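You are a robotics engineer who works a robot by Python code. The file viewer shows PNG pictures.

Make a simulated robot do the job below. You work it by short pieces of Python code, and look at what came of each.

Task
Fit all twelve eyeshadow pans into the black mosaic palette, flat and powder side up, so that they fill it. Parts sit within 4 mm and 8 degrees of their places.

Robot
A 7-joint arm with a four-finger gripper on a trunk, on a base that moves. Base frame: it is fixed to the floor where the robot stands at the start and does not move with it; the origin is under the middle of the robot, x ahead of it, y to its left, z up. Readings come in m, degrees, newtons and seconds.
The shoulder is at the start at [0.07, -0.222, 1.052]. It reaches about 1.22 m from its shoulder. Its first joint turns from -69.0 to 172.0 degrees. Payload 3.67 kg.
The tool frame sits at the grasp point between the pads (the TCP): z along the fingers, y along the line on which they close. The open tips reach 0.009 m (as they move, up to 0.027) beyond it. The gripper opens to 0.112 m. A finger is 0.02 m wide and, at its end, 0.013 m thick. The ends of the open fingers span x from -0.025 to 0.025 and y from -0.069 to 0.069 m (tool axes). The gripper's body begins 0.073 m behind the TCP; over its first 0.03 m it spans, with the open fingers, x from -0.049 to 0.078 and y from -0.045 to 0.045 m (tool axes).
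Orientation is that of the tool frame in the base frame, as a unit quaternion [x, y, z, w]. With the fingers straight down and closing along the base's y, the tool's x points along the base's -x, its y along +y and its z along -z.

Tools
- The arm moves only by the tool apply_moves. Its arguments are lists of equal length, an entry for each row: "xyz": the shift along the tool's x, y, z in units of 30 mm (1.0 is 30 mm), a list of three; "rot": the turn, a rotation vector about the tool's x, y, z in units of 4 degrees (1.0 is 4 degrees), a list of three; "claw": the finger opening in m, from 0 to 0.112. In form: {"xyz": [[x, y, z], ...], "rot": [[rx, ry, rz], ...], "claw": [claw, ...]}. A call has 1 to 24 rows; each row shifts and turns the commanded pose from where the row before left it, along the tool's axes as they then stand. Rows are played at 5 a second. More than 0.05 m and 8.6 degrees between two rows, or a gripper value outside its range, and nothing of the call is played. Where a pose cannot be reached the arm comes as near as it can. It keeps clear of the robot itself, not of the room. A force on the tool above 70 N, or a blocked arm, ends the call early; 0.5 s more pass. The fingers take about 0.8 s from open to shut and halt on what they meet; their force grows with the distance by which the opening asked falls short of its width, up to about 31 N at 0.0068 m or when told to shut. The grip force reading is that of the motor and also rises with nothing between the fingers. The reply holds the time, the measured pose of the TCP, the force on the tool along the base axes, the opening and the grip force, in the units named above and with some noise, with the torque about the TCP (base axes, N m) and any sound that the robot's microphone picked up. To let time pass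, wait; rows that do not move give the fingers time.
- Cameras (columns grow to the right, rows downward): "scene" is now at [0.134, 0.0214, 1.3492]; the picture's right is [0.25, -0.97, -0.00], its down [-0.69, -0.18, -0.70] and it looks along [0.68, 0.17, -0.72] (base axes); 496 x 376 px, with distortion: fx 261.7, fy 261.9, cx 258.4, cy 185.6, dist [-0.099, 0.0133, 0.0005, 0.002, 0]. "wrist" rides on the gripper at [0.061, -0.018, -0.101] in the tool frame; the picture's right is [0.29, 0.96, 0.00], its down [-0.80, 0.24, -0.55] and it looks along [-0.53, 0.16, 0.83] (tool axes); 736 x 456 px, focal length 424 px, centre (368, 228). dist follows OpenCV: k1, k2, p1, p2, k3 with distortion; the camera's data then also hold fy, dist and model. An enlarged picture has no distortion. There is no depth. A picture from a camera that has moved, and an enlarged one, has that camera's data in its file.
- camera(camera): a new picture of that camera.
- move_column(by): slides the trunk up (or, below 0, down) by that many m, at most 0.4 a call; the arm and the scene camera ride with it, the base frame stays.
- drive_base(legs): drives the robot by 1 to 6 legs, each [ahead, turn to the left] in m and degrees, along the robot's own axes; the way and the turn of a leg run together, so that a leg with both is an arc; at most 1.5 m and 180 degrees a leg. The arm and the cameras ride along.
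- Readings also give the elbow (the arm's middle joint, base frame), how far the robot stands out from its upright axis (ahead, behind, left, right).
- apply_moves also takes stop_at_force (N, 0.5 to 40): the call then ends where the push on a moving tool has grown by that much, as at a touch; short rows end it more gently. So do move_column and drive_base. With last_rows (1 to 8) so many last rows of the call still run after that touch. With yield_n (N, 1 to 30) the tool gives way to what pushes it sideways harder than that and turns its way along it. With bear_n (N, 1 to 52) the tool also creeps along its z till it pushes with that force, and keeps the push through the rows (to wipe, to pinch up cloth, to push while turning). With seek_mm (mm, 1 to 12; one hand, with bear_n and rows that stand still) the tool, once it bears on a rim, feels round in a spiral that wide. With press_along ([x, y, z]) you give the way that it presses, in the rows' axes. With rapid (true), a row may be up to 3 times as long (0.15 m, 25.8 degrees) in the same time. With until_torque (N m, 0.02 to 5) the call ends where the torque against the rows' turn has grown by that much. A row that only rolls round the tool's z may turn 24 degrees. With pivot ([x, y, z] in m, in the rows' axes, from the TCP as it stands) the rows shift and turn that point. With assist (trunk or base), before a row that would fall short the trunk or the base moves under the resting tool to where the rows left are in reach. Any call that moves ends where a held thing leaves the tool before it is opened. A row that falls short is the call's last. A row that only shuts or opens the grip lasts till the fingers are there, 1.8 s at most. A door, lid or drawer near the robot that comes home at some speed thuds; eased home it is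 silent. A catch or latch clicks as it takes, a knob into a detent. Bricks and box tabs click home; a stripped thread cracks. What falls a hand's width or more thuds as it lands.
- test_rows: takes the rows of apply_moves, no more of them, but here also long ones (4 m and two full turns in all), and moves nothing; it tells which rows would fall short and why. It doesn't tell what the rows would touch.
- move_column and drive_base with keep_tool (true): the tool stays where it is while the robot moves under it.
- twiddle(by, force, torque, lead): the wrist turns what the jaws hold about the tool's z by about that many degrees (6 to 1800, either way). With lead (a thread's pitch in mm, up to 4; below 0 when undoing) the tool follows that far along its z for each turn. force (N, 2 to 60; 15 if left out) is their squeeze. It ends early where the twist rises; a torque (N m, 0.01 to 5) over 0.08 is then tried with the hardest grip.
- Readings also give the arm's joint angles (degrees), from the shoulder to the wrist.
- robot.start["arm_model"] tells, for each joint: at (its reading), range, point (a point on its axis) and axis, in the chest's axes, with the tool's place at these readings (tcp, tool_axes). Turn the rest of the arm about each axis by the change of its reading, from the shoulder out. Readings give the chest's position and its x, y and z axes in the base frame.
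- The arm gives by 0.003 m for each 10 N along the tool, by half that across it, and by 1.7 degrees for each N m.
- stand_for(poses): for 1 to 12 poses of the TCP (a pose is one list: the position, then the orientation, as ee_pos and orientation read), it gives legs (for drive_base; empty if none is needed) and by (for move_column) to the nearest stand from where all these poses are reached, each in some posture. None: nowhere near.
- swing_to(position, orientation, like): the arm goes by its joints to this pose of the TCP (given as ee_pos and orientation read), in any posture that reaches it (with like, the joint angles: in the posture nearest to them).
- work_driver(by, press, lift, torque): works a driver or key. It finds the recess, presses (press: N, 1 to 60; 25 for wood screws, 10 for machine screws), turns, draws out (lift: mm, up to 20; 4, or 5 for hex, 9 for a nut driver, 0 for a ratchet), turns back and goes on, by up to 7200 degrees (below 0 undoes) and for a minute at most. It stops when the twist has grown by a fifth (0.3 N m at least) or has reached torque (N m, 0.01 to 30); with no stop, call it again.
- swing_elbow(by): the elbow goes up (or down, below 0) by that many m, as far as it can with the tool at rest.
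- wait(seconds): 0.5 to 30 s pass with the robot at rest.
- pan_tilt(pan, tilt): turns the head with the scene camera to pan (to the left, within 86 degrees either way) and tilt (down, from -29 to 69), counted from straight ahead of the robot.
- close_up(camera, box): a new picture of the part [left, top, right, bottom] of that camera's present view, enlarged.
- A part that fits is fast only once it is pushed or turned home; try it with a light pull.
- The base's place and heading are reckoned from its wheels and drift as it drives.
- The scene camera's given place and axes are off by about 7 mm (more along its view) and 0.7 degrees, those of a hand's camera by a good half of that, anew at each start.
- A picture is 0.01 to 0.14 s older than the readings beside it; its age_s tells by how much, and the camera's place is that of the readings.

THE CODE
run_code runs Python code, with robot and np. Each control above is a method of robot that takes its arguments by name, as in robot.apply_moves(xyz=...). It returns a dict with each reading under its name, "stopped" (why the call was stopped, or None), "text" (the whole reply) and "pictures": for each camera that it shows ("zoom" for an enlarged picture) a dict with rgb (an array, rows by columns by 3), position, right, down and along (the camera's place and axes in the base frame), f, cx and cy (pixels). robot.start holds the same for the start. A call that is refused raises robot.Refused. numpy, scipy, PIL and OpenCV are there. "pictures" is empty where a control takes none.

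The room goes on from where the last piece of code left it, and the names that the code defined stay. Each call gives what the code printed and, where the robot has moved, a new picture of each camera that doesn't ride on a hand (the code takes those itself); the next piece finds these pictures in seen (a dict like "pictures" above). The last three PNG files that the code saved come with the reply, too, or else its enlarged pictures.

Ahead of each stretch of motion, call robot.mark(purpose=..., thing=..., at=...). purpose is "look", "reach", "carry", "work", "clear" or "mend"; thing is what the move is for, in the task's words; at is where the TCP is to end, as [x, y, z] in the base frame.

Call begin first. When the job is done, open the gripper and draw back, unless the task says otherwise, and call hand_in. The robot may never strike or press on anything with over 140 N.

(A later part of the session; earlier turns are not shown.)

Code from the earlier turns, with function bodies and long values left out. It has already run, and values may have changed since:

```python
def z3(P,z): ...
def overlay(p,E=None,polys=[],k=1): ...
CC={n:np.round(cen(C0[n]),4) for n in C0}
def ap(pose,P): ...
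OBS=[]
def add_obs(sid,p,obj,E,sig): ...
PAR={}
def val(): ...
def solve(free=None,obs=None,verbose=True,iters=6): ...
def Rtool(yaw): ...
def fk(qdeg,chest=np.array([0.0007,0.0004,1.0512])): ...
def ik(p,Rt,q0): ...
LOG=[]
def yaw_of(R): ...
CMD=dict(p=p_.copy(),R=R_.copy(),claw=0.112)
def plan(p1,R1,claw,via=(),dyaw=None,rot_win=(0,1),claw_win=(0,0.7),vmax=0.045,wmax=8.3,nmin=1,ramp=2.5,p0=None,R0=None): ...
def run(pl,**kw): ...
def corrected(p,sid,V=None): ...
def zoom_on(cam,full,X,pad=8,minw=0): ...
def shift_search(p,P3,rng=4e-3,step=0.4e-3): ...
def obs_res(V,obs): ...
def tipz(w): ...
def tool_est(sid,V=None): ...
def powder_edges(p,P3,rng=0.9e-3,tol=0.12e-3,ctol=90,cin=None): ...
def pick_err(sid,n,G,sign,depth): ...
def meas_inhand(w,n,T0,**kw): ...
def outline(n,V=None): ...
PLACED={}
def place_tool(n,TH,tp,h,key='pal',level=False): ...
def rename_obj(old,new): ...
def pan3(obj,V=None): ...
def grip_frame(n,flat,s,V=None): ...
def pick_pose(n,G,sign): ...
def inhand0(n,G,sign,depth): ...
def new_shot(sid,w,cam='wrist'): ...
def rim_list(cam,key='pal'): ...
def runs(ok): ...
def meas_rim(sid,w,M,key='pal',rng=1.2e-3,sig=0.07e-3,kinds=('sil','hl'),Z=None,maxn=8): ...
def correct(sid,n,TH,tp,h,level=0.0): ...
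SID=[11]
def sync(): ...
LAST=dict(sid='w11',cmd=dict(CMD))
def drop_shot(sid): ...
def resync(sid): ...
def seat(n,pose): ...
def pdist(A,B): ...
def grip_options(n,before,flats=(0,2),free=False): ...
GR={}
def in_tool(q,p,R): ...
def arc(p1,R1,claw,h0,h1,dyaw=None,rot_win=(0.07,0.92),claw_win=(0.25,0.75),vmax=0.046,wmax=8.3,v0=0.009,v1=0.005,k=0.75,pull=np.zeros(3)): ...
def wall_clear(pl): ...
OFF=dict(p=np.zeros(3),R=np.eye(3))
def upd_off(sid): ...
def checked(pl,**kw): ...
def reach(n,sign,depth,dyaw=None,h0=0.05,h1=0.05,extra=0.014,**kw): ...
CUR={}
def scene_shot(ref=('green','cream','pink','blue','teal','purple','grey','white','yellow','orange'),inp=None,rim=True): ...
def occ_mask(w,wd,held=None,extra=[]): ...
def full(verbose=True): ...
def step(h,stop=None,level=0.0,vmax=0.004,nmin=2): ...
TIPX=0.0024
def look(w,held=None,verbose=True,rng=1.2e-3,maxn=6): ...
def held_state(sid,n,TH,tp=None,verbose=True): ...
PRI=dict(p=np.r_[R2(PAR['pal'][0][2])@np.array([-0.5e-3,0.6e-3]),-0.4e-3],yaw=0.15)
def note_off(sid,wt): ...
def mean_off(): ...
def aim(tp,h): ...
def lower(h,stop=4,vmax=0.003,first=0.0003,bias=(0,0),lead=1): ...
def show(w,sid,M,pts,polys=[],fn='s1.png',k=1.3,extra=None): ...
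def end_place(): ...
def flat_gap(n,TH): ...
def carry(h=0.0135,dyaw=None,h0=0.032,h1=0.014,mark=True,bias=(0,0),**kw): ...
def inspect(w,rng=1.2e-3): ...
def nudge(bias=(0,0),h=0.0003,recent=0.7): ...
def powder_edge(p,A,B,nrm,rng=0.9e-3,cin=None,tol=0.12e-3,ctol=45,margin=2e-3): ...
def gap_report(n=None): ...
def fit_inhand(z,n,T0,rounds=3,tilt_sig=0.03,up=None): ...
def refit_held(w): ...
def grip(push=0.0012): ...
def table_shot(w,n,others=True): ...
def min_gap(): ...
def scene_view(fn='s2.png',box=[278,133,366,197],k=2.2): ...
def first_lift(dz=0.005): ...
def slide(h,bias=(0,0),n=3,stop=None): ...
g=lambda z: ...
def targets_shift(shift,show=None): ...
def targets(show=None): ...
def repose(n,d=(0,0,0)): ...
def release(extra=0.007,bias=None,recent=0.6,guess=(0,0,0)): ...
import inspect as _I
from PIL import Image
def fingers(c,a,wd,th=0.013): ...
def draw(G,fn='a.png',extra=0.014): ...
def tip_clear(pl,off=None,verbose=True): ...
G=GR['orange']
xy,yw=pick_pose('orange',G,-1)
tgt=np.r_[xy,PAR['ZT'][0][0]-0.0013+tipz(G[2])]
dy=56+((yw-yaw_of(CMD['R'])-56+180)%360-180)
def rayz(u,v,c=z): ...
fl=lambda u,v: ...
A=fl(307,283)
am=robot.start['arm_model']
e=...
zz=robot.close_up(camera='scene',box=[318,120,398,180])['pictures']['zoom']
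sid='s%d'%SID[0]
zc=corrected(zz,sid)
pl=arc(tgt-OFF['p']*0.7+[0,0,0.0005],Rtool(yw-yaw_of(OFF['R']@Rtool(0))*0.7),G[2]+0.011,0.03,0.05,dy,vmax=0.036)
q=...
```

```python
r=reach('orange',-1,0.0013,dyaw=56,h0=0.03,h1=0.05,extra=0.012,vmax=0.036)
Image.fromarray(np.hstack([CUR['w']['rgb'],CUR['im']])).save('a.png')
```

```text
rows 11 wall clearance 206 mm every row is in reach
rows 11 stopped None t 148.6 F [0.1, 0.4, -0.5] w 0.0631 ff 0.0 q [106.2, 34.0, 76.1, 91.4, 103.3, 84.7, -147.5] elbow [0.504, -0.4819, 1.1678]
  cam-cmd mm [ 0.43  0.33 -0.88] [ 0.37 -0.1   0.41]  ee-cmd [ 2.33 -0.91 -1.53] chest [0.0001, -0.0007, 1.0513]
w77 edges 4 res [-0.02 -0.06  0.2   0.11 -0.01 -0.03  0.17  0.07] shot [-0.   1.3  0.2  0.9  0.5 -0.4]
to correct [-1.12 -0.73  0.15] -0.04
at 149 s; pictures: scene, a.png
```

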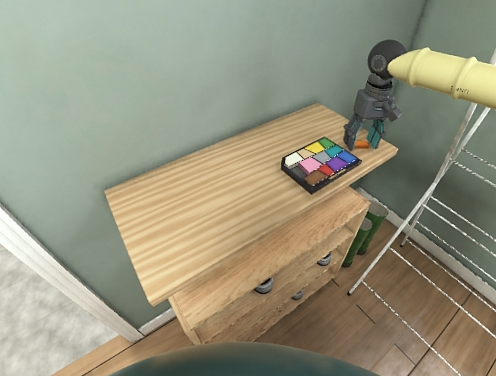

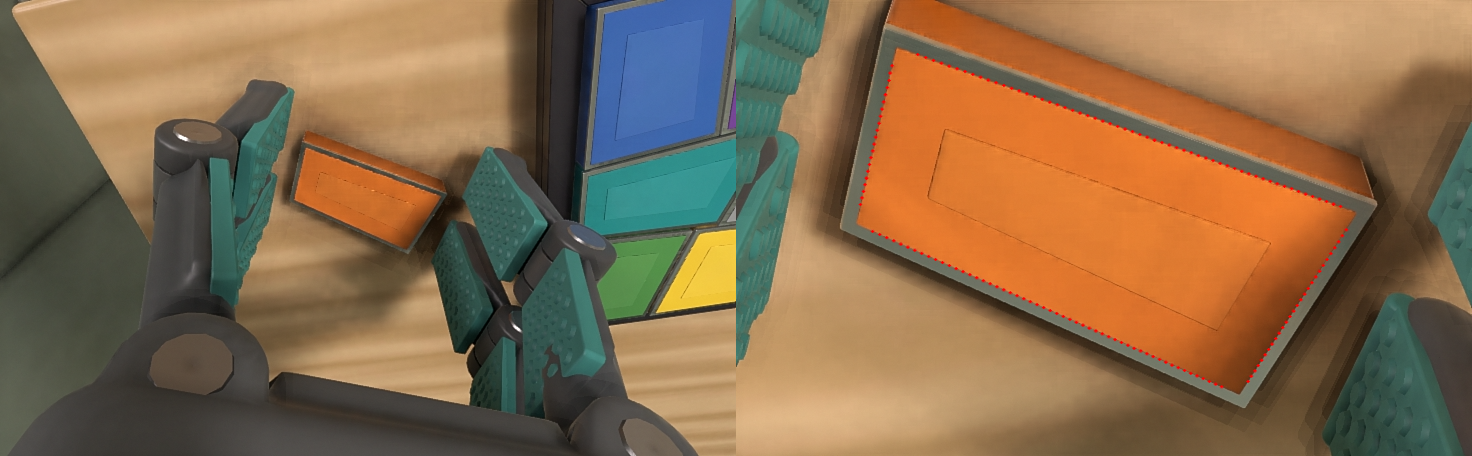

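```python
full(); 
mine=[o for o in OBS if o['shot']==CUR['sid']]; print(np.round(obs_res(val(),mine).ravel()*1000,2),np.round(PAR['shot_'+CUR['sid']][0]*1000,1))
GR['orange']=grip_frame('orange',0,0.008); print(GR['orange'])
print((outline('orange')*1000).round(2)); TG=targets('orange')
d,dy=pick_err(CUR['sid'],'orange',GR['orange'],-1,CUR['depth']); print(d*1000,dy)
print('OFF',OFF['p']*1000)
Image.fromarray(CUR['im']).save('a.png')
```

```text
fit rms 0.063 {'dp': [1.9], 'rimdz': [2.854], 'floordz': [8.335], 'palgeo': [172.878, 121.04, 18.302, 8.483]} [171.58 119.69]
[-0.02 -0.05  0.1   0.06 -0.02 -0.02  0.1   0.05] [ 0.2  1.2 -0.3  0.8  0.5 -0.4]
(array([-0.0799, -0.0011]), np.float64(0.09265211871180078), np.float64(0.051725596668532284), {'contact': np.float64(0.005013364349618197), 'com': np.float64(0.007481873609036069), 'support': (-0.008, np.float64(0.015319878924457561)), 'vertex': np.float64(-0.0030794952877074007)})
[[-85.49 -27.62]
 [-62.27 -25.46]
 [-56.38  23.87]
 [-85.49  25.56]]
planned gaps orange [('brown', [0.9, 0.74]), ('pink', [0.98, 1.2]), ('white', [0.9, 0.72]), ('wall', [1.1, 0.99])] min all -0.16
[-0.8103 -0.6768  0.1435] 0.11180130186573933
OFF [ 1.3628  0.8386 -1.2865]
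at 149 s; pictures: a.png
```

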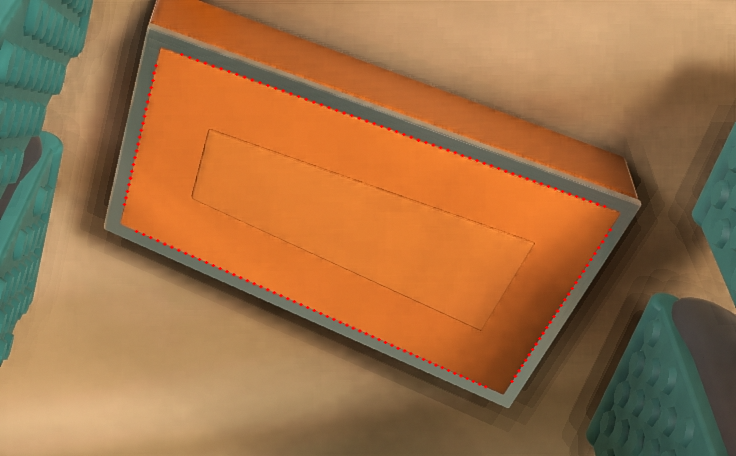

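```python
r=grip(); print(CUR['fitres'], r['gripper_width'], r['contact_force'])
Image.fromarray(np.hstack([CUR['w']['rgb'],CUR['im']])).save('a.png')
```

```text
rows 3 stopped None t 149.4 F [-0.7, -0.8, 6.4] w 0.0443 ff 0.2 q [106.5, 34.0, 76.1, 91.7, 103.4, 84.9, -147.3] elbow [0.5054, -0.4818, 1.1704]
  cam-cmd mm [1.45 0.78 2.02] [ 0.2  -0.28  0.27]  ee-cmd [ 0.91 -0.34  1.63] chest [-0.0002, -0.0005, 1.0513]
in hand: turn [0.08 0.34 0.39] shift [ 0.09 -0.54  0.01] maxres 9.00 {2: 11}
flat edge ends (x,y) mm [[8.27, -26.31], [-15.05, -26.47]] angle 0.39
real depth 4.21 planned width 51.7 pad plane 21.95
9 0.0443 [-0.7, -0.8, 6.4]
at 149 s; pictures: scene, a.png
```

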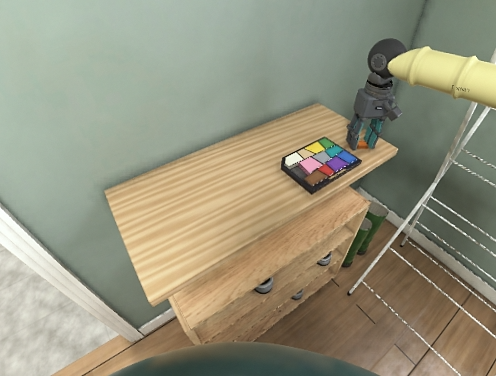

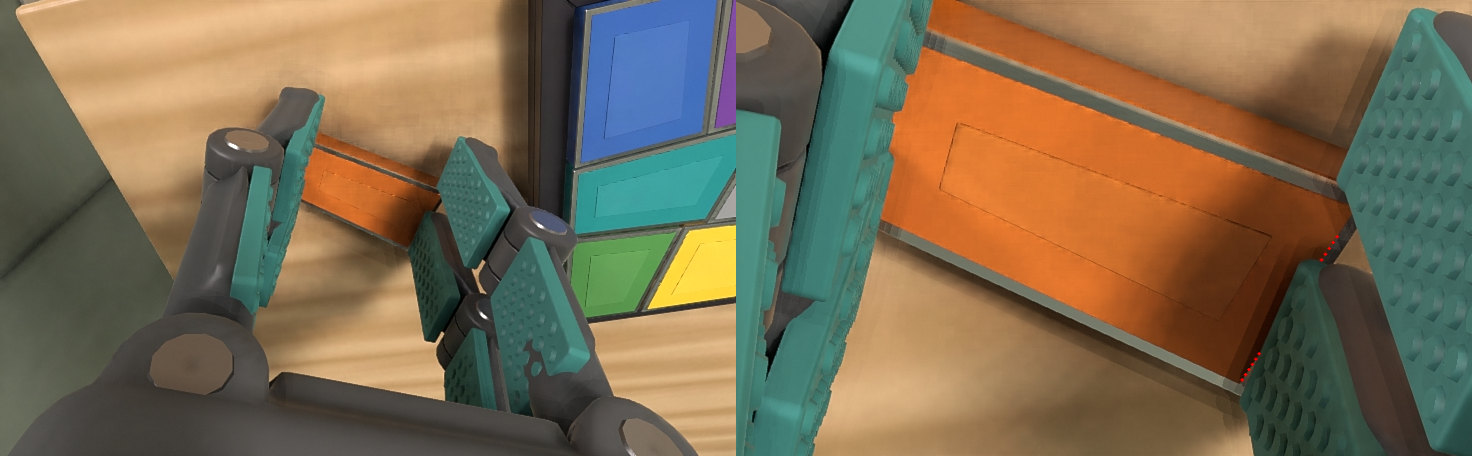

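```python
for l in LOG[-3:]:
    print(np.round(l['r']['ee_pos'],4), l['r']['gripper_width'], l['r']['contact_force'], l['r']['moment'], {k:(np.round(v,4).tolist() if not isinstance(v,dict) and np.size(v)<4 else None) for k,v in l.items() if k not in('r','w')})
print(CMD)
```

```text
[0.6601 0.0314 0.9269] 0.0544 [0.6, -0.1, -0.4] [0.0, 0.03, -0.02] {'cmd': None, 'p': [0.6597, 0.0308, 0.9274], 'R': None}
[ 0.8092 -0.1102  0.9145] 0.0631 [0.1, 0.4, -0.5] [-0.01, -0.03, 0.04] {'cmd': None, 'p': [0.8073, -0.109, 0.9151], 'R': None}
[ 0.8065 -0.1092  0.9178] 0.0443 [-0.7, -0.8, 6.4] [-0.1, -0.02, 0.0] {'cmd': None, 'p': [0.807, -0.1081, 0.9182], 'R': None}
{'p': array([ 0.8056, -0.1089,  0.9162]), 'R': array([[-0.9233, -0.384 , -0.    ],
       [-0.384 ,  0.9233,  0.    ],
       [-0.    , -0.    , -1.    ]]), 'claw': np.float64(0.044725596668532284)}
at 149 s; pictures: none, as the robot has not moved
```

```python
sid_arr=CUR['sid']; w=LOG[-1]['w']; LAST['sid']=None
sid=look(w,None,rng=2e-3); p,R=tool_est(sid); pa,Ra=tool_est(sid_arr); ZT=PAR['ZT'][0][0]
print('tool now',p.round(4),'arrival',pa.round(4),'ZT',ZT,'model tips over pan top now %.2f'%((p[2]-tipz(0.0443)-ZT)*1000),'arrival(at grip width) %.2f'%((pa[2]-tipz(0.0507)-ZT)*1000))
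print('off',(p-CMD['p'])*1000, 'tool z axis',R[:,2])
zo=zoom_on('wrist',corrected(w,sid),pan3('orange'),pad=40); zc=corrected(zo,sid)
P3o=z3(ap(PAR['orange'][0],outline('orange')-CC['orange']),ZT)
im=overlay(zc,None,[pan3('orange'),P3o],k=1)
Image.fromarray(np.hstack([overlay(w,LAST['pts']),im])).save('a.png')
```

```text
w78 edges 13 rms 0.045 big [] shot [-0.   0.3 -1.  -1.   0.9  0.1] sd [0.06 0.08 0.16]
tool now [ 0.806  -0.1072  0.9183] arrival [ 0.8081 -0.1085  0.9148] ZT 0.8901942543603226 model tips over pan top now 1.56 arrival(at grip width) -1.45
off [0.435  1.6755 2.1199] tool z axis [ 0.0047  0.0035 -1.    ]
at 149 s; pictures: a.png
```

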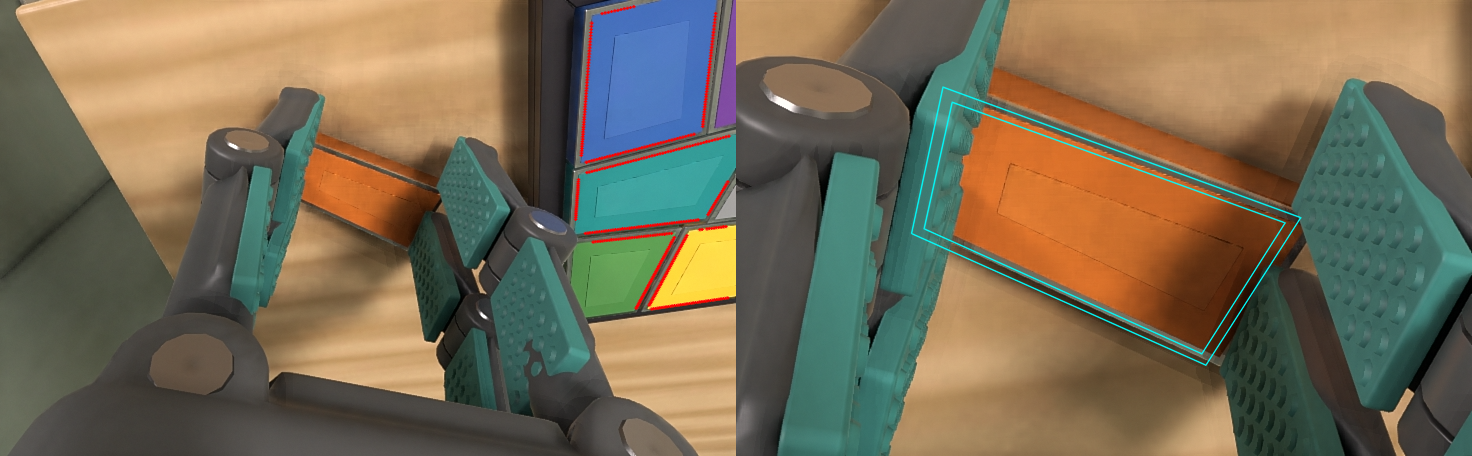

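```python
G=GR['orange']; xy,yw=pick_pose('orange',G,-1); a=PAR['orange'][0][2]+G[1]
tgt=np.r_[xy+0.0008*np.array([-np.sin(a),np.cos(a)]),ZT-0.0019+tipz(G[2])]
pc=tgt-np.array([0.0009,0.00125,-0.00055]); print(pc,CMD['p'])
robot.mark(purpose='mend',thing='orange eyeshadow pan',at=tgt.tolist())
up=CMD['p']+[0,0,0.003]; op=G[2]+0.010
r,w=run(([up,up,(up+pc)/2,pc],[CMD['R']]*4,[CMD['claw'],op,op,op]))
LAST['sid']=None; sid=look(w,None,rng=2e-3); p,R=tool_est(sid); upd_off(sid)
print('real depth at grip width %.2f'%((ZT-(p[2]-tipz(G[2])-TIPX))*1000),'off',OFF['p']*1000)
zo=zoom_on('wrist',corrected(w,sid),pan3('orange'),pad=30); zc=corrected(zo,sid)
Image.fromarray(np.hstack([overlay(w,LAST['pts']),overlay(zc,None,[pan3('orange')])])).save('a.png')
```

```text
[ 0.8061 -0.1095  0.9148] [ 0.8056 -0.1089  0.9162]
rows 4 stopped None t 150.7 F [0.1, 0.6, -0.5] w 0.0613 ff 0.0 q [106.2, 34.1, 75.9, 91.7, 103.2, 84.5, -147.2] elbow [0.5082, -0.4845, 1.1675]
  cam-cmd mm [-0.21  0.84 -1.16] [ 0.14 -0.35  0.22]  ee-cmd [ 2.7   1.48 -1.16] chest [0.0001, -0.0005, 1.0512]
w79 edges 11 rms 0.040 big [] shot [ 0.5 -0.1 -0.2  0.6  1.2  0.2] sd [0.06 0.08 0.16]
real depth at grip width 4.71 off [ 0.3466  2.0212 -0.964 ]
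at 151 s; pictures: scene, a.png
```

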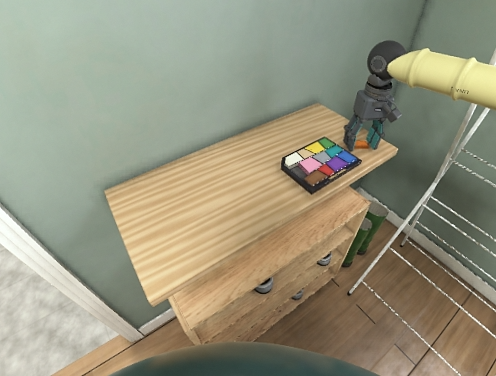

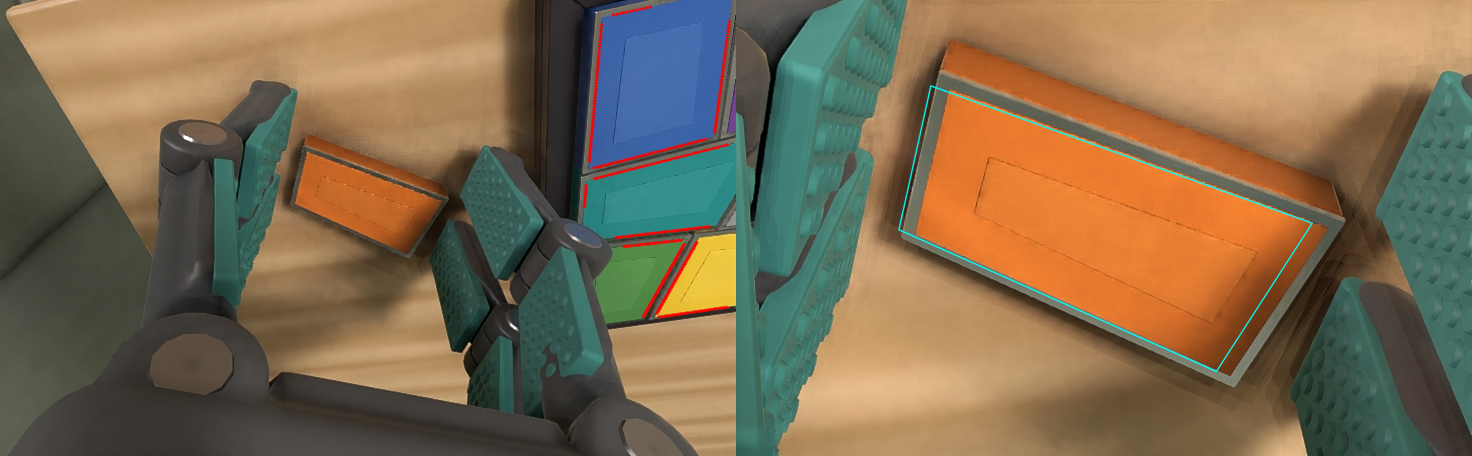

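```python
print([k for k in PAR if 'brown' in k])
rename_obj('orange','orange@t0'); PAR['orange'][1]=PAR['orange'][0].copy(); PAR['orange'][2]=np.array([0.01,0.01,0.2])
d=shift_search(zc,pan3('orange'),4e-3); print(d); PAR['orange'][0][:2]+=d[:2]
for rng in (1.2e-3,0.7e-3,0.4e-3):
    OBS[:]=[o for o in OBS if not(o['shot']==sid and o['obj']=='orange')]; zc=corrected(zo,sid); E_=powder_edges(zc,pan3('orange'),rng=rng,tol=0.08e-3); add_obs(sid,zo,'orange',E_,0.05e-3)
    solve(['orange'],[o for o in OBS if o['obj']=='orange'],verbose=False)
mine=[o for o in OBS if o['shot']==sid and o['obj']=='orange']; print(np.round(obs_res(val(),mine).ravel()*1000,2))
full(); print(np.round(obs_res(val(),mine).ravel()*1000,2),'moved',(PAR['orange'][0]-PAR['orange@t0'][0])*[1000,1000,57.3])
GR['orange']=G=grip_frame('orange',0,0.008); print(G); ZT=PAR['ZT'][0][0]
d,dy=pick_err(sid,'orange',G,-1,0.002); p,R=tool_est(sid); print('to correct (tool axes)',d@R*1000,dy,'real depth %.2f'%((ZT-(p[2]-tipz(G[2])-TIPX))*1000))
zc=corrected(zo,sid); Image.fromarray(overlay(zc,E_,[pan3('orange')])).save('a.png')
TG=targets('orange')
```

```text
['brown', 'brown@x0', 'brown@in']
[-0.0008  0.0024  0.    ]
[0.04 0.05 0.13 0.09 0.04 0.06 0.2  0.17]
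fit rms 0.063 {'dp': [1.895], 'rimdz': [2.718], 'floordz': [8.202], 'palgeo': [172.896, 121.057, 18.303, 8.484]} [171.58 119.68]
[-0.01 -0.01  0.09  0.06 -0.01  0.    0.09  0.05] moved [-0.7639  1.9004 -0.3623]
(array([-0.0799, -0.0011]), np.float64(0.09266663710201743), np.float64(0.05173744972702284), {'contact': np.float64(0.005035799129318154), 'com': np.float64(0.007521900429781652), 'support': (-0.008, np.float64(0.015411896567697661)), 'vertex': np.float64(-0.003077333225190008)})
to correct (tool axes) [ 0.1247  0.4003 -0.6833] -0.15874670621269615 real depth 4.99
planned gaps orange [('brown', [0.9, 0.73]), ('pink', [0.95, 1.18]), ('white', [0.9, 0.72]), ('wall', [1.08, 0.96])] min all -0.14
at 151 s; pictures: a.png
```

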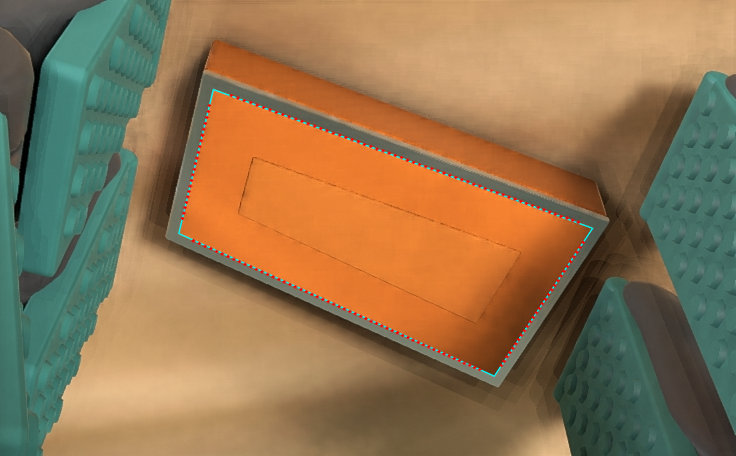

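```python
n='orange'; CUR['depth']=0.0024; CUR['sid']=sid
robot.mark(purpose='reach',thing='orange eyeshadow pan',at=CMD['p'].tolist())
r,w=run(([CMD['p']]*2,[CMD['R']]*2,[G[2]-0.007]*2)); CUR['up']=LOG[-1]['R'][2].copy()
TH,im,zh=meas_inhand(w,n,inhand0(n,G,CUR['sign'],CUR['depth']),tilt_sig=0.003,up=CUR['up']); CUR.update(TH=TH,T0=TH,im=im,w=w,zh=zh); flat_gap(n,TH)
print('real depth %.2f'%((tipz(r['gripper_width'])+TIPX-TH[1][2])*1000),'planned width %.1f'%(G[2]*1000),'pad plane %.2f'%(r['gripper_width']*500-0.2),CUR['fitres'])
Image.fromarray(np.hstack([w['rgb'],im])).save('a.png')
```

```text
rows 2 stopped None t 152.0 F [-0.4, 0.1, -0.6] w 0.0517 ff 30.0 q [106.2, 34.0, 76.0, 91.7, 103.2, 84.5, -147.3] elbow [0.5082, -0.4845, 1.1675]
  cam-cmd mm [ 1.26  1.44 -0.64] [ 0.28 -0.26  0.18]  ee-cmd [ 3.2   1.38 -1.26] chest [0.0002, -0.0006, 1.0512]
in hand: turn [0.32 0.13 0.04] shift [ 0.38  0.25 -0.68] maxres 0.05 {0: 21, 1: 54, 2: 28, 3: 58}
flat edge ends (x,y) mm [[8.4, -25.61], [-15.01, -25.63]] angle 0.04
real depth 5.38 planned width 51.7 pad plane 25.65 0.04723285810203624
at 152 s; pictures: scene, a.png
```

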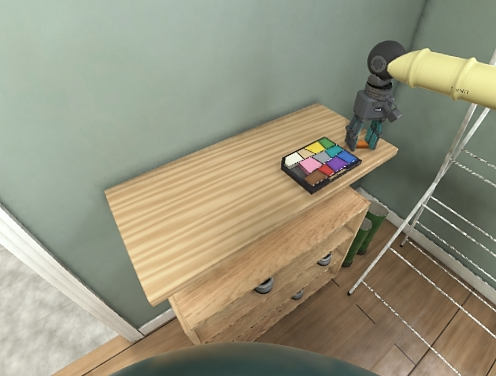

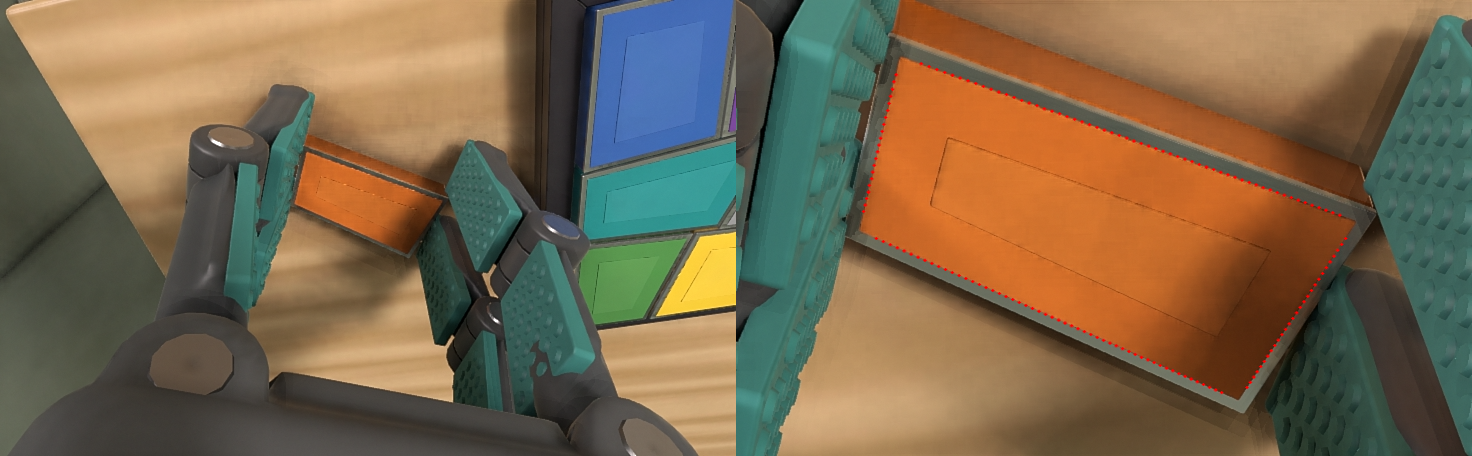

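```python
ch=first_lift()
def pan_clear(pl,n,TH):
    V=val(); pal=V['pal']; W,H,b1,b2=np.array(V['palgeo'])/1000; ZT=V['ZT'][0]; c,s=np.cos(pal[2]),np.sin(pal[2])
    O=outline(n)-CC[n]; B=z3(O,-0.010)@TH[0].T+TH[1]; out=[]
    Ps=[CMD['p']]+list(pl[0]); Rs=[CMD['R']]+list(pl[1])
    for i in range(1,len(Ps)):
        m=1
        for f in (0.25,0.5,0.75,1):
            T=B@(Rs[i] if f>0.5 else Rs[i-1]).T+Ps[i-1]*(1-f)+Ps[i]*f+PRI['p']; d=T[:,:2]-pal[:2]; u=d@[c,s]; v=d@[-s,c]
            box=lambda u0,u1,v0,v1,zt: np.sqrt(np.maximum(0,np.maximum(u0-u,u-u1))**2+np.maximum(0,np.maximum(v0-v,v-v1))**2+np.maximum(0,T[:,2]-zt)**2).min()
            m=min(m,box(-W/2,W/2,-H/2,H/2,ZT+V['floordz'][0]),box(-W/2-b2,W/2+b2,-H/2-b1,H/2+b2,ZT+V['rimdz'][0]))
        out.append(m*1000)
    return np.round(out,1)
TG=targets(); pt,Rt=place_tool('orange',CUR['TH'],TG['orange'],0.0135)
dy=-56+((yaw_of(Rt)-PRI['yaw']-yaw_of(CMD['R'])+56+180)%360-180); print(dy,PRI)
for h0,h1 in ((0.04,0.012),(0.05,0.014),(0.06,0.012)):
    pl=arc(pt-PRI['p'],Rtool(yaw_of(Rt)-PRI['yaw']),CMD['claw'],h0,h1,dy,vmax=0.03,v0=0.006,v1=0.003,k=0.65); print(h0,h1,pan_clear(pl,'orange',CUR['TH']))
Image.fromarray(CUR['im']).save('a.png')
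```

```text
in hand: turn [ 0.41 -0.14  0.16] shift [ 0.09  0.01 -0.15] maxres 0.01 {0: 21, 1: 54, 2: 28, 3: 58}
rows 3 stopped None t 152.8 F [0.1, 0.1, 0.3] w 0.0517 ff 30.5 q [106.4, 34.1, 76.7, 91.5, 103.3, 85.4, -147.3] elbow [0.5049, -0.4839, 1.1642]
  cam-cmd mm [ 1.32  1.3  -0.69] [ 0.27 -0.32  0.25]  ee-cmd [ 1.9   0.98 -1.56] chest [0.0002, 0.0001, 1.0489]
in hand: turn [ 0.02 -0.02  0.01] shift [-0.    0.01  0.01] maxres 0.02 {0: 21, 1: 54, 2: 28, 3: 58}
turned in the fingers by 0.03
-56.59100100313208 {'p': array([ 0.0004,  0.0004, -0.0011]), 'yaw': np.float64(0.5729051818962251), 'w': 0.5}
0.04 0.012 [32.6 31.2 24.3 18.7 19.8 19.9 18.9 17.5 15.5 13.  10.5  7.   3.3]
0.05 0.014 [32.7 32.3 30.3 25.6 26.5 25.9 24.1 21.8 18.7 15.1 11.6  7.2  3.3]
0.06 0.012 [32.7 32.6 34.1 31.9 32.3 30.4 27.5 23.9 19.6 14.9 11.2  7.2  3.3]
at 153 s; pictures: scene, a.png
```

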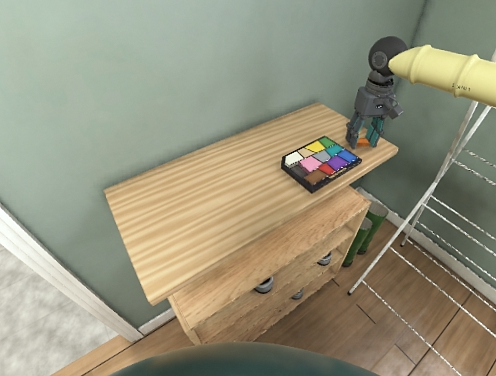

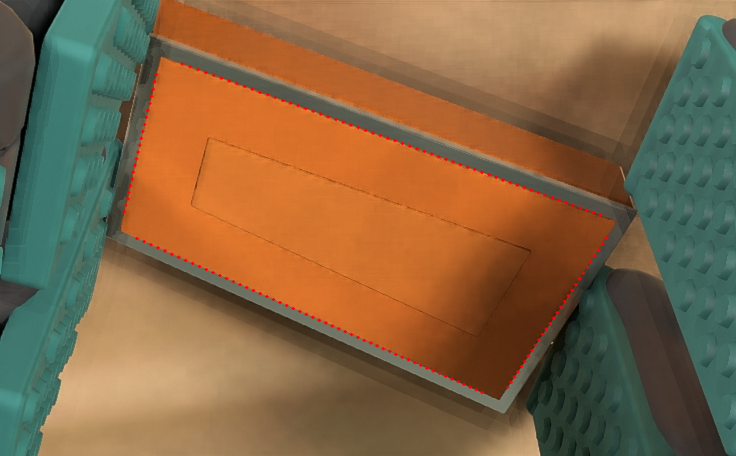

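```python
sid=carry(dyaw=-56,bias=(-4,-0.1),h0=0.042,h1=0.014,mark=False,vmax=0.03)
show(CUR['w'],CUR['sid'],LAST['M'],LAST['pts'],extra=CUR['im'])
```

```text
planned gaps orange [('brown', [0.9, 0.73]), ('pink', [0.95, 1.18]), ('white', [0.9, 0.72]), ('wall', [1.08, 0.96])] min all -0.14
rows 13 wall clearance 206 mm every row is in reach
rows 13 stopped None t 155.8 F [-0.5, -1.3, 0.0] w 0.0517 ff 29.9 q [114.3, 24.9, 74.6, 110.1, 109.1, 78.2, -66.0] elbow [0.5182, -0.4076, 1.2396]
  cam-cmd mm [1.05 0.04 0.08] [ 0.29 -0.17  0.37]  ee-cmd [ 1.79 -0.93  0.2 ] chest [0.0007, -0.0006, 1.0492]
grip check {0: -0.03, 1: 0.04, 2: 0.01, 3: 0.01} 
w80 edges 16 rms 0.054 big [] shot [ 0.  -2.   0.6 -1.3  0.2  0.1] sd [0.06 0.06 0.09]
HELD h 14.77 tilt [-0.  -0.1] tips over rim 14.58 over pans 9.10 off [-4.37 -0.48 -0.16] gaps [('brown', [0.89, 0.66]), ('pink', [5.33, 5.41]), ('white', [1.66, 1.39]), ('wall', [-3.23, -3.49])]
at 156 s; pictures: scene, s1.png
```

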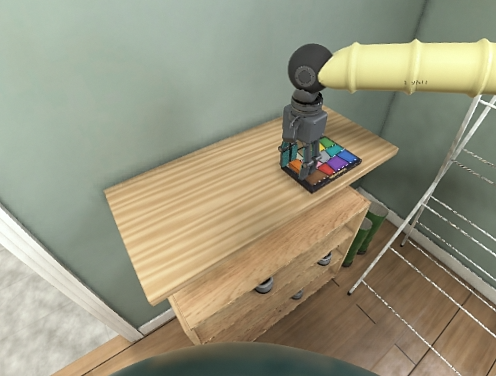

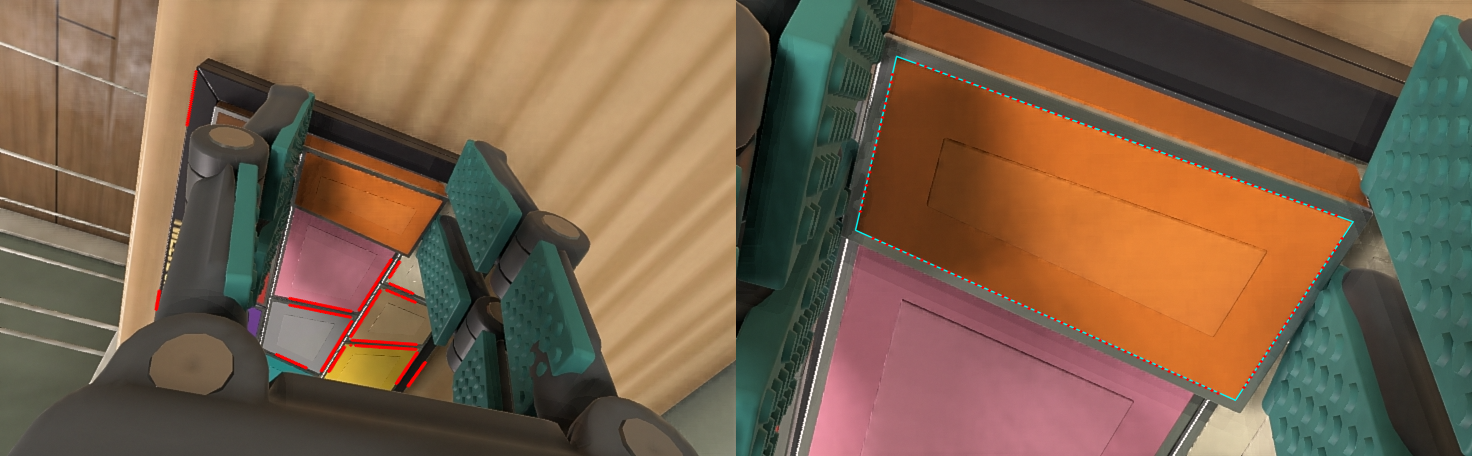

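```python
r=lower(0.0075,bias=(-3.2,-0.1))
show(CUR['w'],CUR['sid'],LAST['M'],LAST['pts'],extra=CUR['im'])
```

```text
rows 4 stopped None t 157.0 F [0.2, 0.5, -0.4] w 0.0517 ff 30.7 q [113.9, 25.0, 74.3, 110.1, 108.6, 77.9, -66.1] elbow [0.5146, -0.4085, 1.2374]
  cam-cmd mm [1.21 0.43 1.52] [ 0.36 -0.34  0.42]  ee-cmd [ 2.6   0.11 -0.23] chest [0.0007, -0.0007, 1.0492]
grip check {0: -0.03, 1: 0.04, 2: 0.01, 3: 0.01} 
w81 edges 16 rms 0.095 big [('pal', ('out', 0, 'sil'), [0.29, 0.3])] shot [-0.7  1.  -0.8 -1.  -0.5 -0.6] sd [0.06 0.08 0.09]
HELD h 8.91 tilt [-0.01 -0.12] tips over rim 8.71 over pans 3.23 off [-2.82 -0.33 -0.13] gaps [('brown', [0.87, 0.66]), ('pink', [3.8, 3.91]), ('white', [1.42, 1.17]), ('wall', [-1.69, -1.92])]
at 157 s; pictures: scene, s1.png
```

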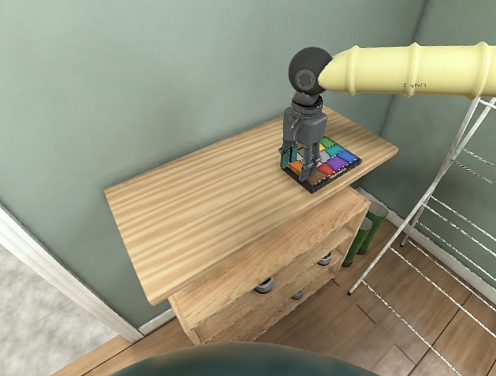

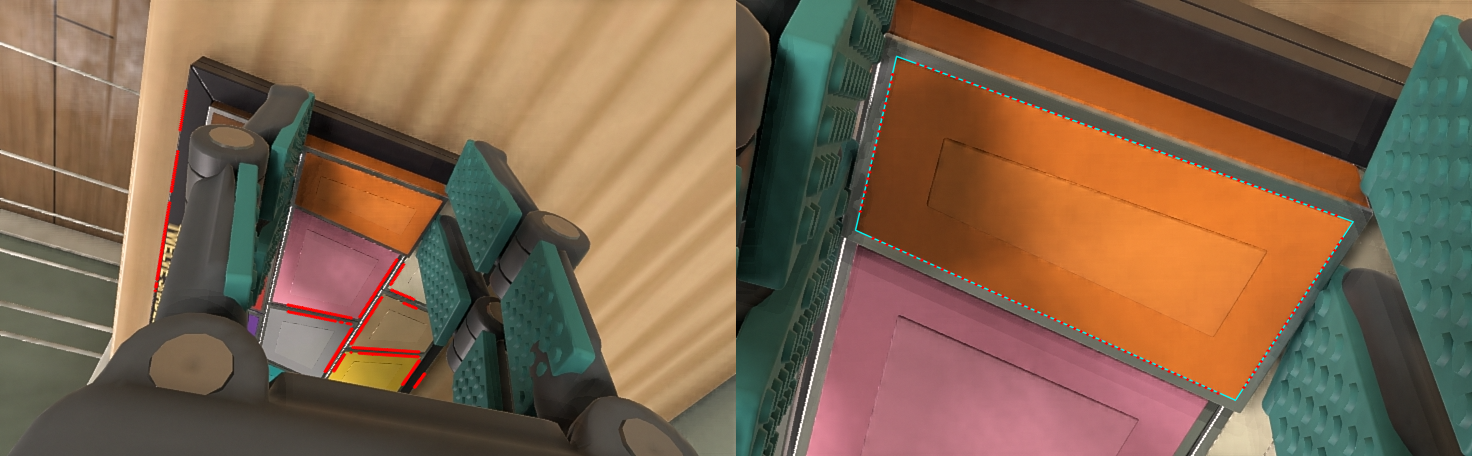

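```python
print(mean_off(),OFF['p'])
repose('pink')
r=slide(0.0064,bias=(1.6,0),n=4,stop=3)
show(CUR['w'],CUR['sid'],LAST['M'],LAST['pts'],extra=CUR['im'])
```

```text
(array([0.0002, 0.0001, 0.0002]), np.float64(0.43103227948989775)) [ 0.0002 -0.0001  0.0009]
rows 4 stopped None t 158.3 F [0.3, 0.2, 0.3] w 0.0517 ff 30.3 q [113.7, 25.1, 74.1, 109.8, 108.4, 77.8, -66.5] elbow [0.5184, -0.4105, 1.2376]
  cam-cmd mm [ 0.97  1.78 -1.19] [ 0.44 -0.23  0.34]  ee-cmd [ 0.57 -1.58 -0.69] chest [0.0007, -0.0008, 1.0492]
grip check {0: -0.03, 1: 0.04, 2: 0.01, 3: 0.01} 
w82 edges 18 rms 0.115 big [('pal', ('out', 0, 'sil'), [0.34, 0.34])] shot [-0.5  0.2 -0.1 -1.  -1.7  1.2] sd [0.05 0.06 0.09]
HELD h 6.12 tilt [ 0.06 -0.22] tips over rim 5.92 over pans 0.43 off [ 1.4  -0.14 -0.09] gaps [('brown', [0.64, 0.44]), ('pink', [0.42, 0.36]), ('white', [0.99, 0.76]), ('wall', [2.52, 2.32])]
at 158 s; pictures: scene, s1.png
```

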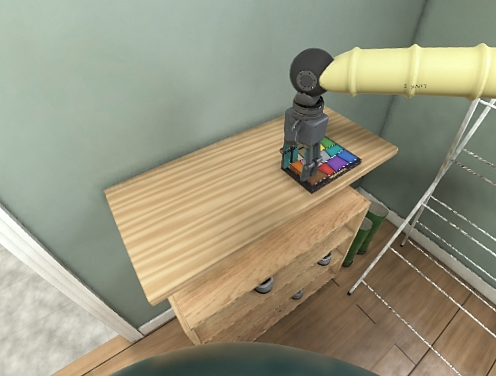

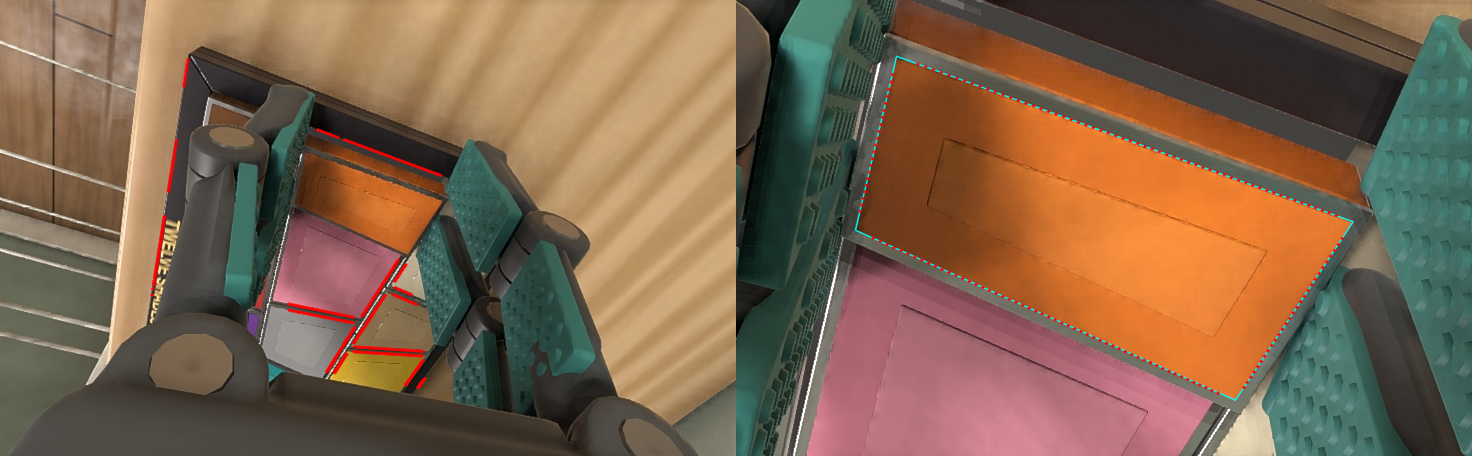

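```python
r=release(guess=(-0.0008,0,0)); end_place()
show(CUR['w'],CUR['sid'],LAST['M'],LAST['pts'],extra=CUR['im'])
```

```text
rows 1 stopped None t 159.3 F [0.0, 0.5, 0.5] w 0.0588 ff 0.1 q [113.7, 25.1, 74.0, 109.8, 108.4, 77.7, -66.5] elbow [0.5184, -0.4105, 1.2376]
  cam-cmd mm [ 1.15  2.15 -1.5 ] [ 0.42 -0.22  0.34]  ee-cmd [ 0.67 -1.28 -0.99] chest [0.0007, -0.0007, 1.0492]
w83 edges 21 rms 0.050 big [] shot [-0.7 -1.2 -0.  -0.8 -1.7  0.7] sd [0.05 0.05 0.07]
fit rms 0.065 {'dp': [1.932], 'rimdz': [2.683], 'floordz': [8.182], 'palgeo': [172.897, 121.04, 18.301, 8.493]} [171.88 119.9 ]
in hand: turn [ 0.06 -0.4   0.03] shift [ 0.03 -0.01 -0.04] maxres 0.01 {0: 21, 1: 54, 2: 28, 3: 58}
off target [0.78 0.04 0.47]
[('orange', 'brown', [0.77, 0.79]), ('orange', 'pink', [0.87, 1.28]), ('orange', 'white', [0.67, 0.73]), ('orange', 'wall', [1.54, 1.87])]
at 159 s; pictures: scene, s1.png
```

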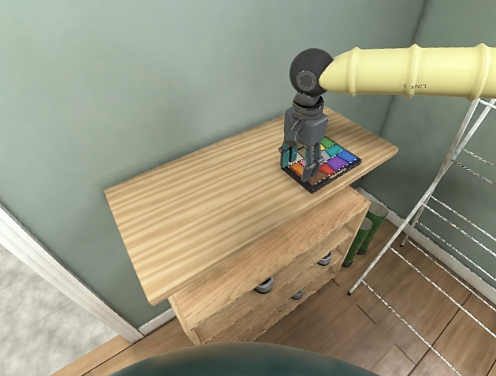

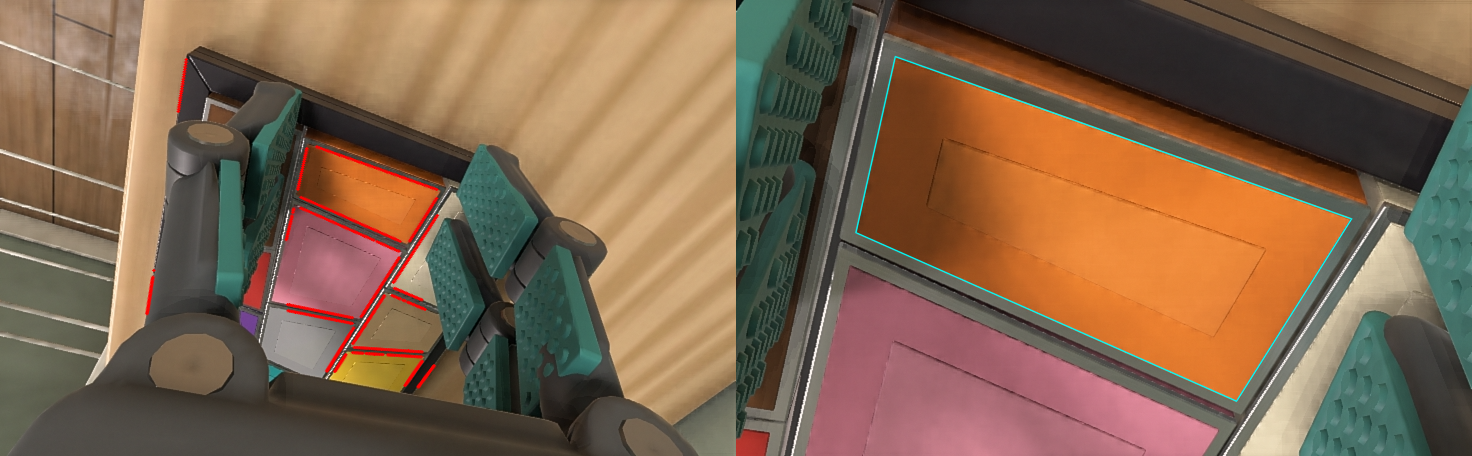

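```python
p1=CMD['p']+np.array([-0.05,0.02,0.14])
robot.mark(purpose='clear',thing='black mosaic palette',at=p1.tolist())
pl=plan(p1,CMD['R'],0.09,via=[CMD['p']+[0,0,0.05],CMD['p']+[0,0,0.09]],claw_win=(0.3,0.9),vmax=0.032)
print(tip_clear(pl))
r,w=checked(pl)
zs=scene_view('s2.png',box=[274,130,370,200],k=2.4)
Image.fromarray(w['rgb']).save('a.png')
gap_report()
```

```text
[  4.   16.9  43.4  73.9 102.8 126.1 144.2]
rows 7 wall clearance 203 mm every row is in reach
rows 7 stopped None t 161.1 F [-0.8, -0.3, 0.1] w 0.0901 ff 0.0 q [122.1, 24.4, 81.6, 109.4, 119.3, 85.4, -64.5] elbow [0.4846, -0.402, 1.3033]
  cam-cmd mm [-0.13 -1.09  2.4 ] [ 0.37 -0.01  0.29]  ee-cmd [ 0.27 -0.98 -0.09] chest [0.0003, -0.0001, 1.0517]
[('brown', 'wall', [0.7, 0.99]), ('brown', 'wall', [0.22, 0.38]), ('red', 'wall', [0.51, 0.81]), ('red', 'brown', [0.2, 0.48]), ('purple', 'wall', [0.94, 0.89]), ('purple', 'red', [1.49, 0.95]), ('blue', 'wall', [0.42, 0.39]), ('blue', 'wall', [1.11, 1.07]), ('blue', 'purple', [0.6, 0.61]), ('orange', 'brown', [0.77, 0.79]), ('orange', 'pink', [0.87, 1.28]), ('orange', 'white', [0.67, 0.73]), ('orange', 'wall', [1.54, 1.87]), ('pink', 'brown', [0.87, 0.68]), ('pink', 'red', [1.16, 0.77]), ('pink', 'grey', [0.47, 0.04]), ('pink', 'white', [0.73, 0.59]), ('pink', 'cream', [0.46, 0.36]), ('grey', 'red', [0.66, 0.62]), ('grey', 'purple', [0.66, 0.9]), ('grey', 'teal', [-0.13, 0.17]), ('grey', 'cream', [0.54, 0.65]), ('grey', 'yellow', [0.58, 0.62]), ('teal', 'purple', [0.31, 0.32]), ('teal', 'blue', [0.8, 0.82]), ('teal', 'wall', [0.82, 0.82]), ('teal', 'yellow', [1.44, 1.39]), ('teal', 'green', [1.15, 1.5]), ('white', 'wall', [0.48, 0.64]), ('white', 'wall', [0.36, 0.46]), ('white', 'wall', [0.44, 0.5]), ('cream', 'wall', [0.79, 0.85]), ('cream', 'white', [0.83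, 0.77]), ('yellow', 'wall', [0.36, 0.74]), ('yellow', 'cream', [0.39, 0.55]), ('green', 'wall', [0.97, 0.58]), ('green', 'wall', [0.73, 0.47]), ('green', 'yellow', [1.59, 0.92])]
at 161 s; pictures: scene, s2.png, a.png
```

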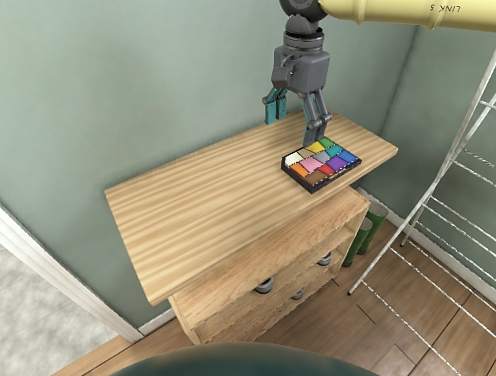

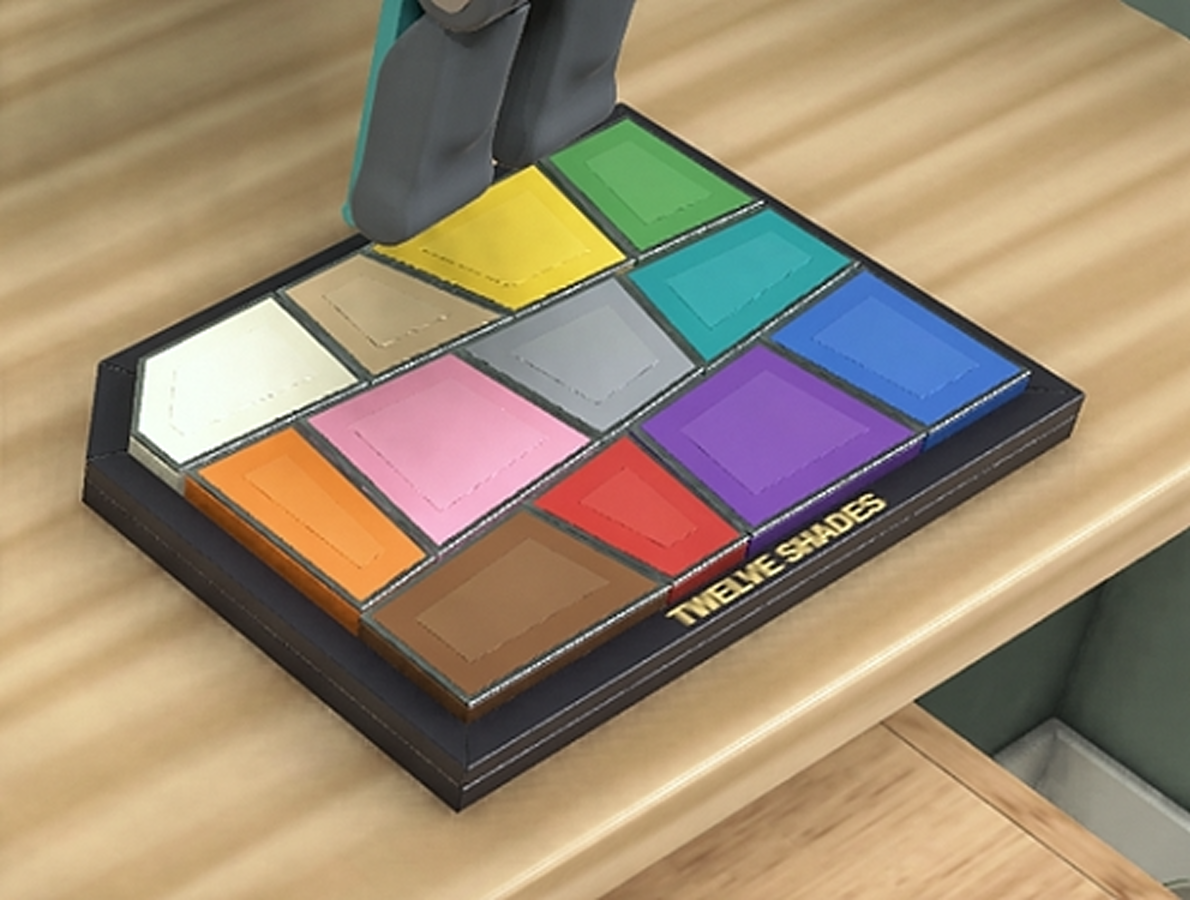

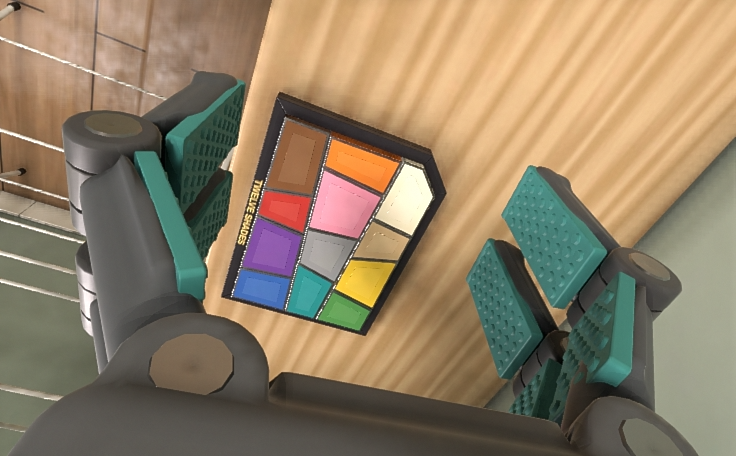

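```python
w=LOG[-1]['w']; LAST['sid']=None
sid=look(w,None,rng=2e-3)
for n in PLACED: print(n,((PLACED[n]-np.r_[CC[n],0])*[1000,1000,57.3]).round(2))
zw=robot.close_up(camera='wrist',box=[190,80,480,345])['pictures']['zoom']
SID[0]+=1; s2='s%d'%SID[0]; new_shot(s2,zs,'scene')
Image.fromarray(overlay(corrected(zw,sid),None,[pan3(n+'@in') for n in PLACED],k=2)).save('a.png')
Image.fromarray(overlay(corrected(zs,s2),None,[pan3(n+'@in') for n in PLACED],k=2)).save('b.png')
print(len(PLACED),PAR['pal'][0],np.degrees(PAR['pal'][0][2]))
```

```text
w84 edges 29 rms 0.182 big [('brown@in', 0, [-0.02, 0.29]), ('brown@in', 2, [-0.45, -0.21]), ('purple@in', 2, [-0.38, -0.2]), ('pal', ('out', 2, 'sil'), [-0.29, -0.26]), ('pal', ('out', 0, 'sil'), [-0.59, -0.6])] shot [ 2.9 -1.3  0.2  1.1 -1.4 -3.4] sd [0.14 0.17 0.15]
brown [-0.54 -0.07  0.29]
red [-0.81 -0.25  0.72]
purple [-0.24  0.02 -0.06]
blue [-0.25 -0.5  -0.04]
white [-0.41  0.31  0.2 ]
cream [-0.31  0.09  0.15]
yellow [-0.54  0.36  0.38]
green [ 0.07  0.3  -0.53]
teal [ 0.02 -0.33  0.03]
grey [0.89 0.24 0.47]
pink [ 1.29  0.27 -0.1 ]
orange [0.86 0.14 0.41]
12 [ 0.6989  0.0018 -0.6748] -38.66599040206357
at 161 s; pictures: a.png, b.png
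```

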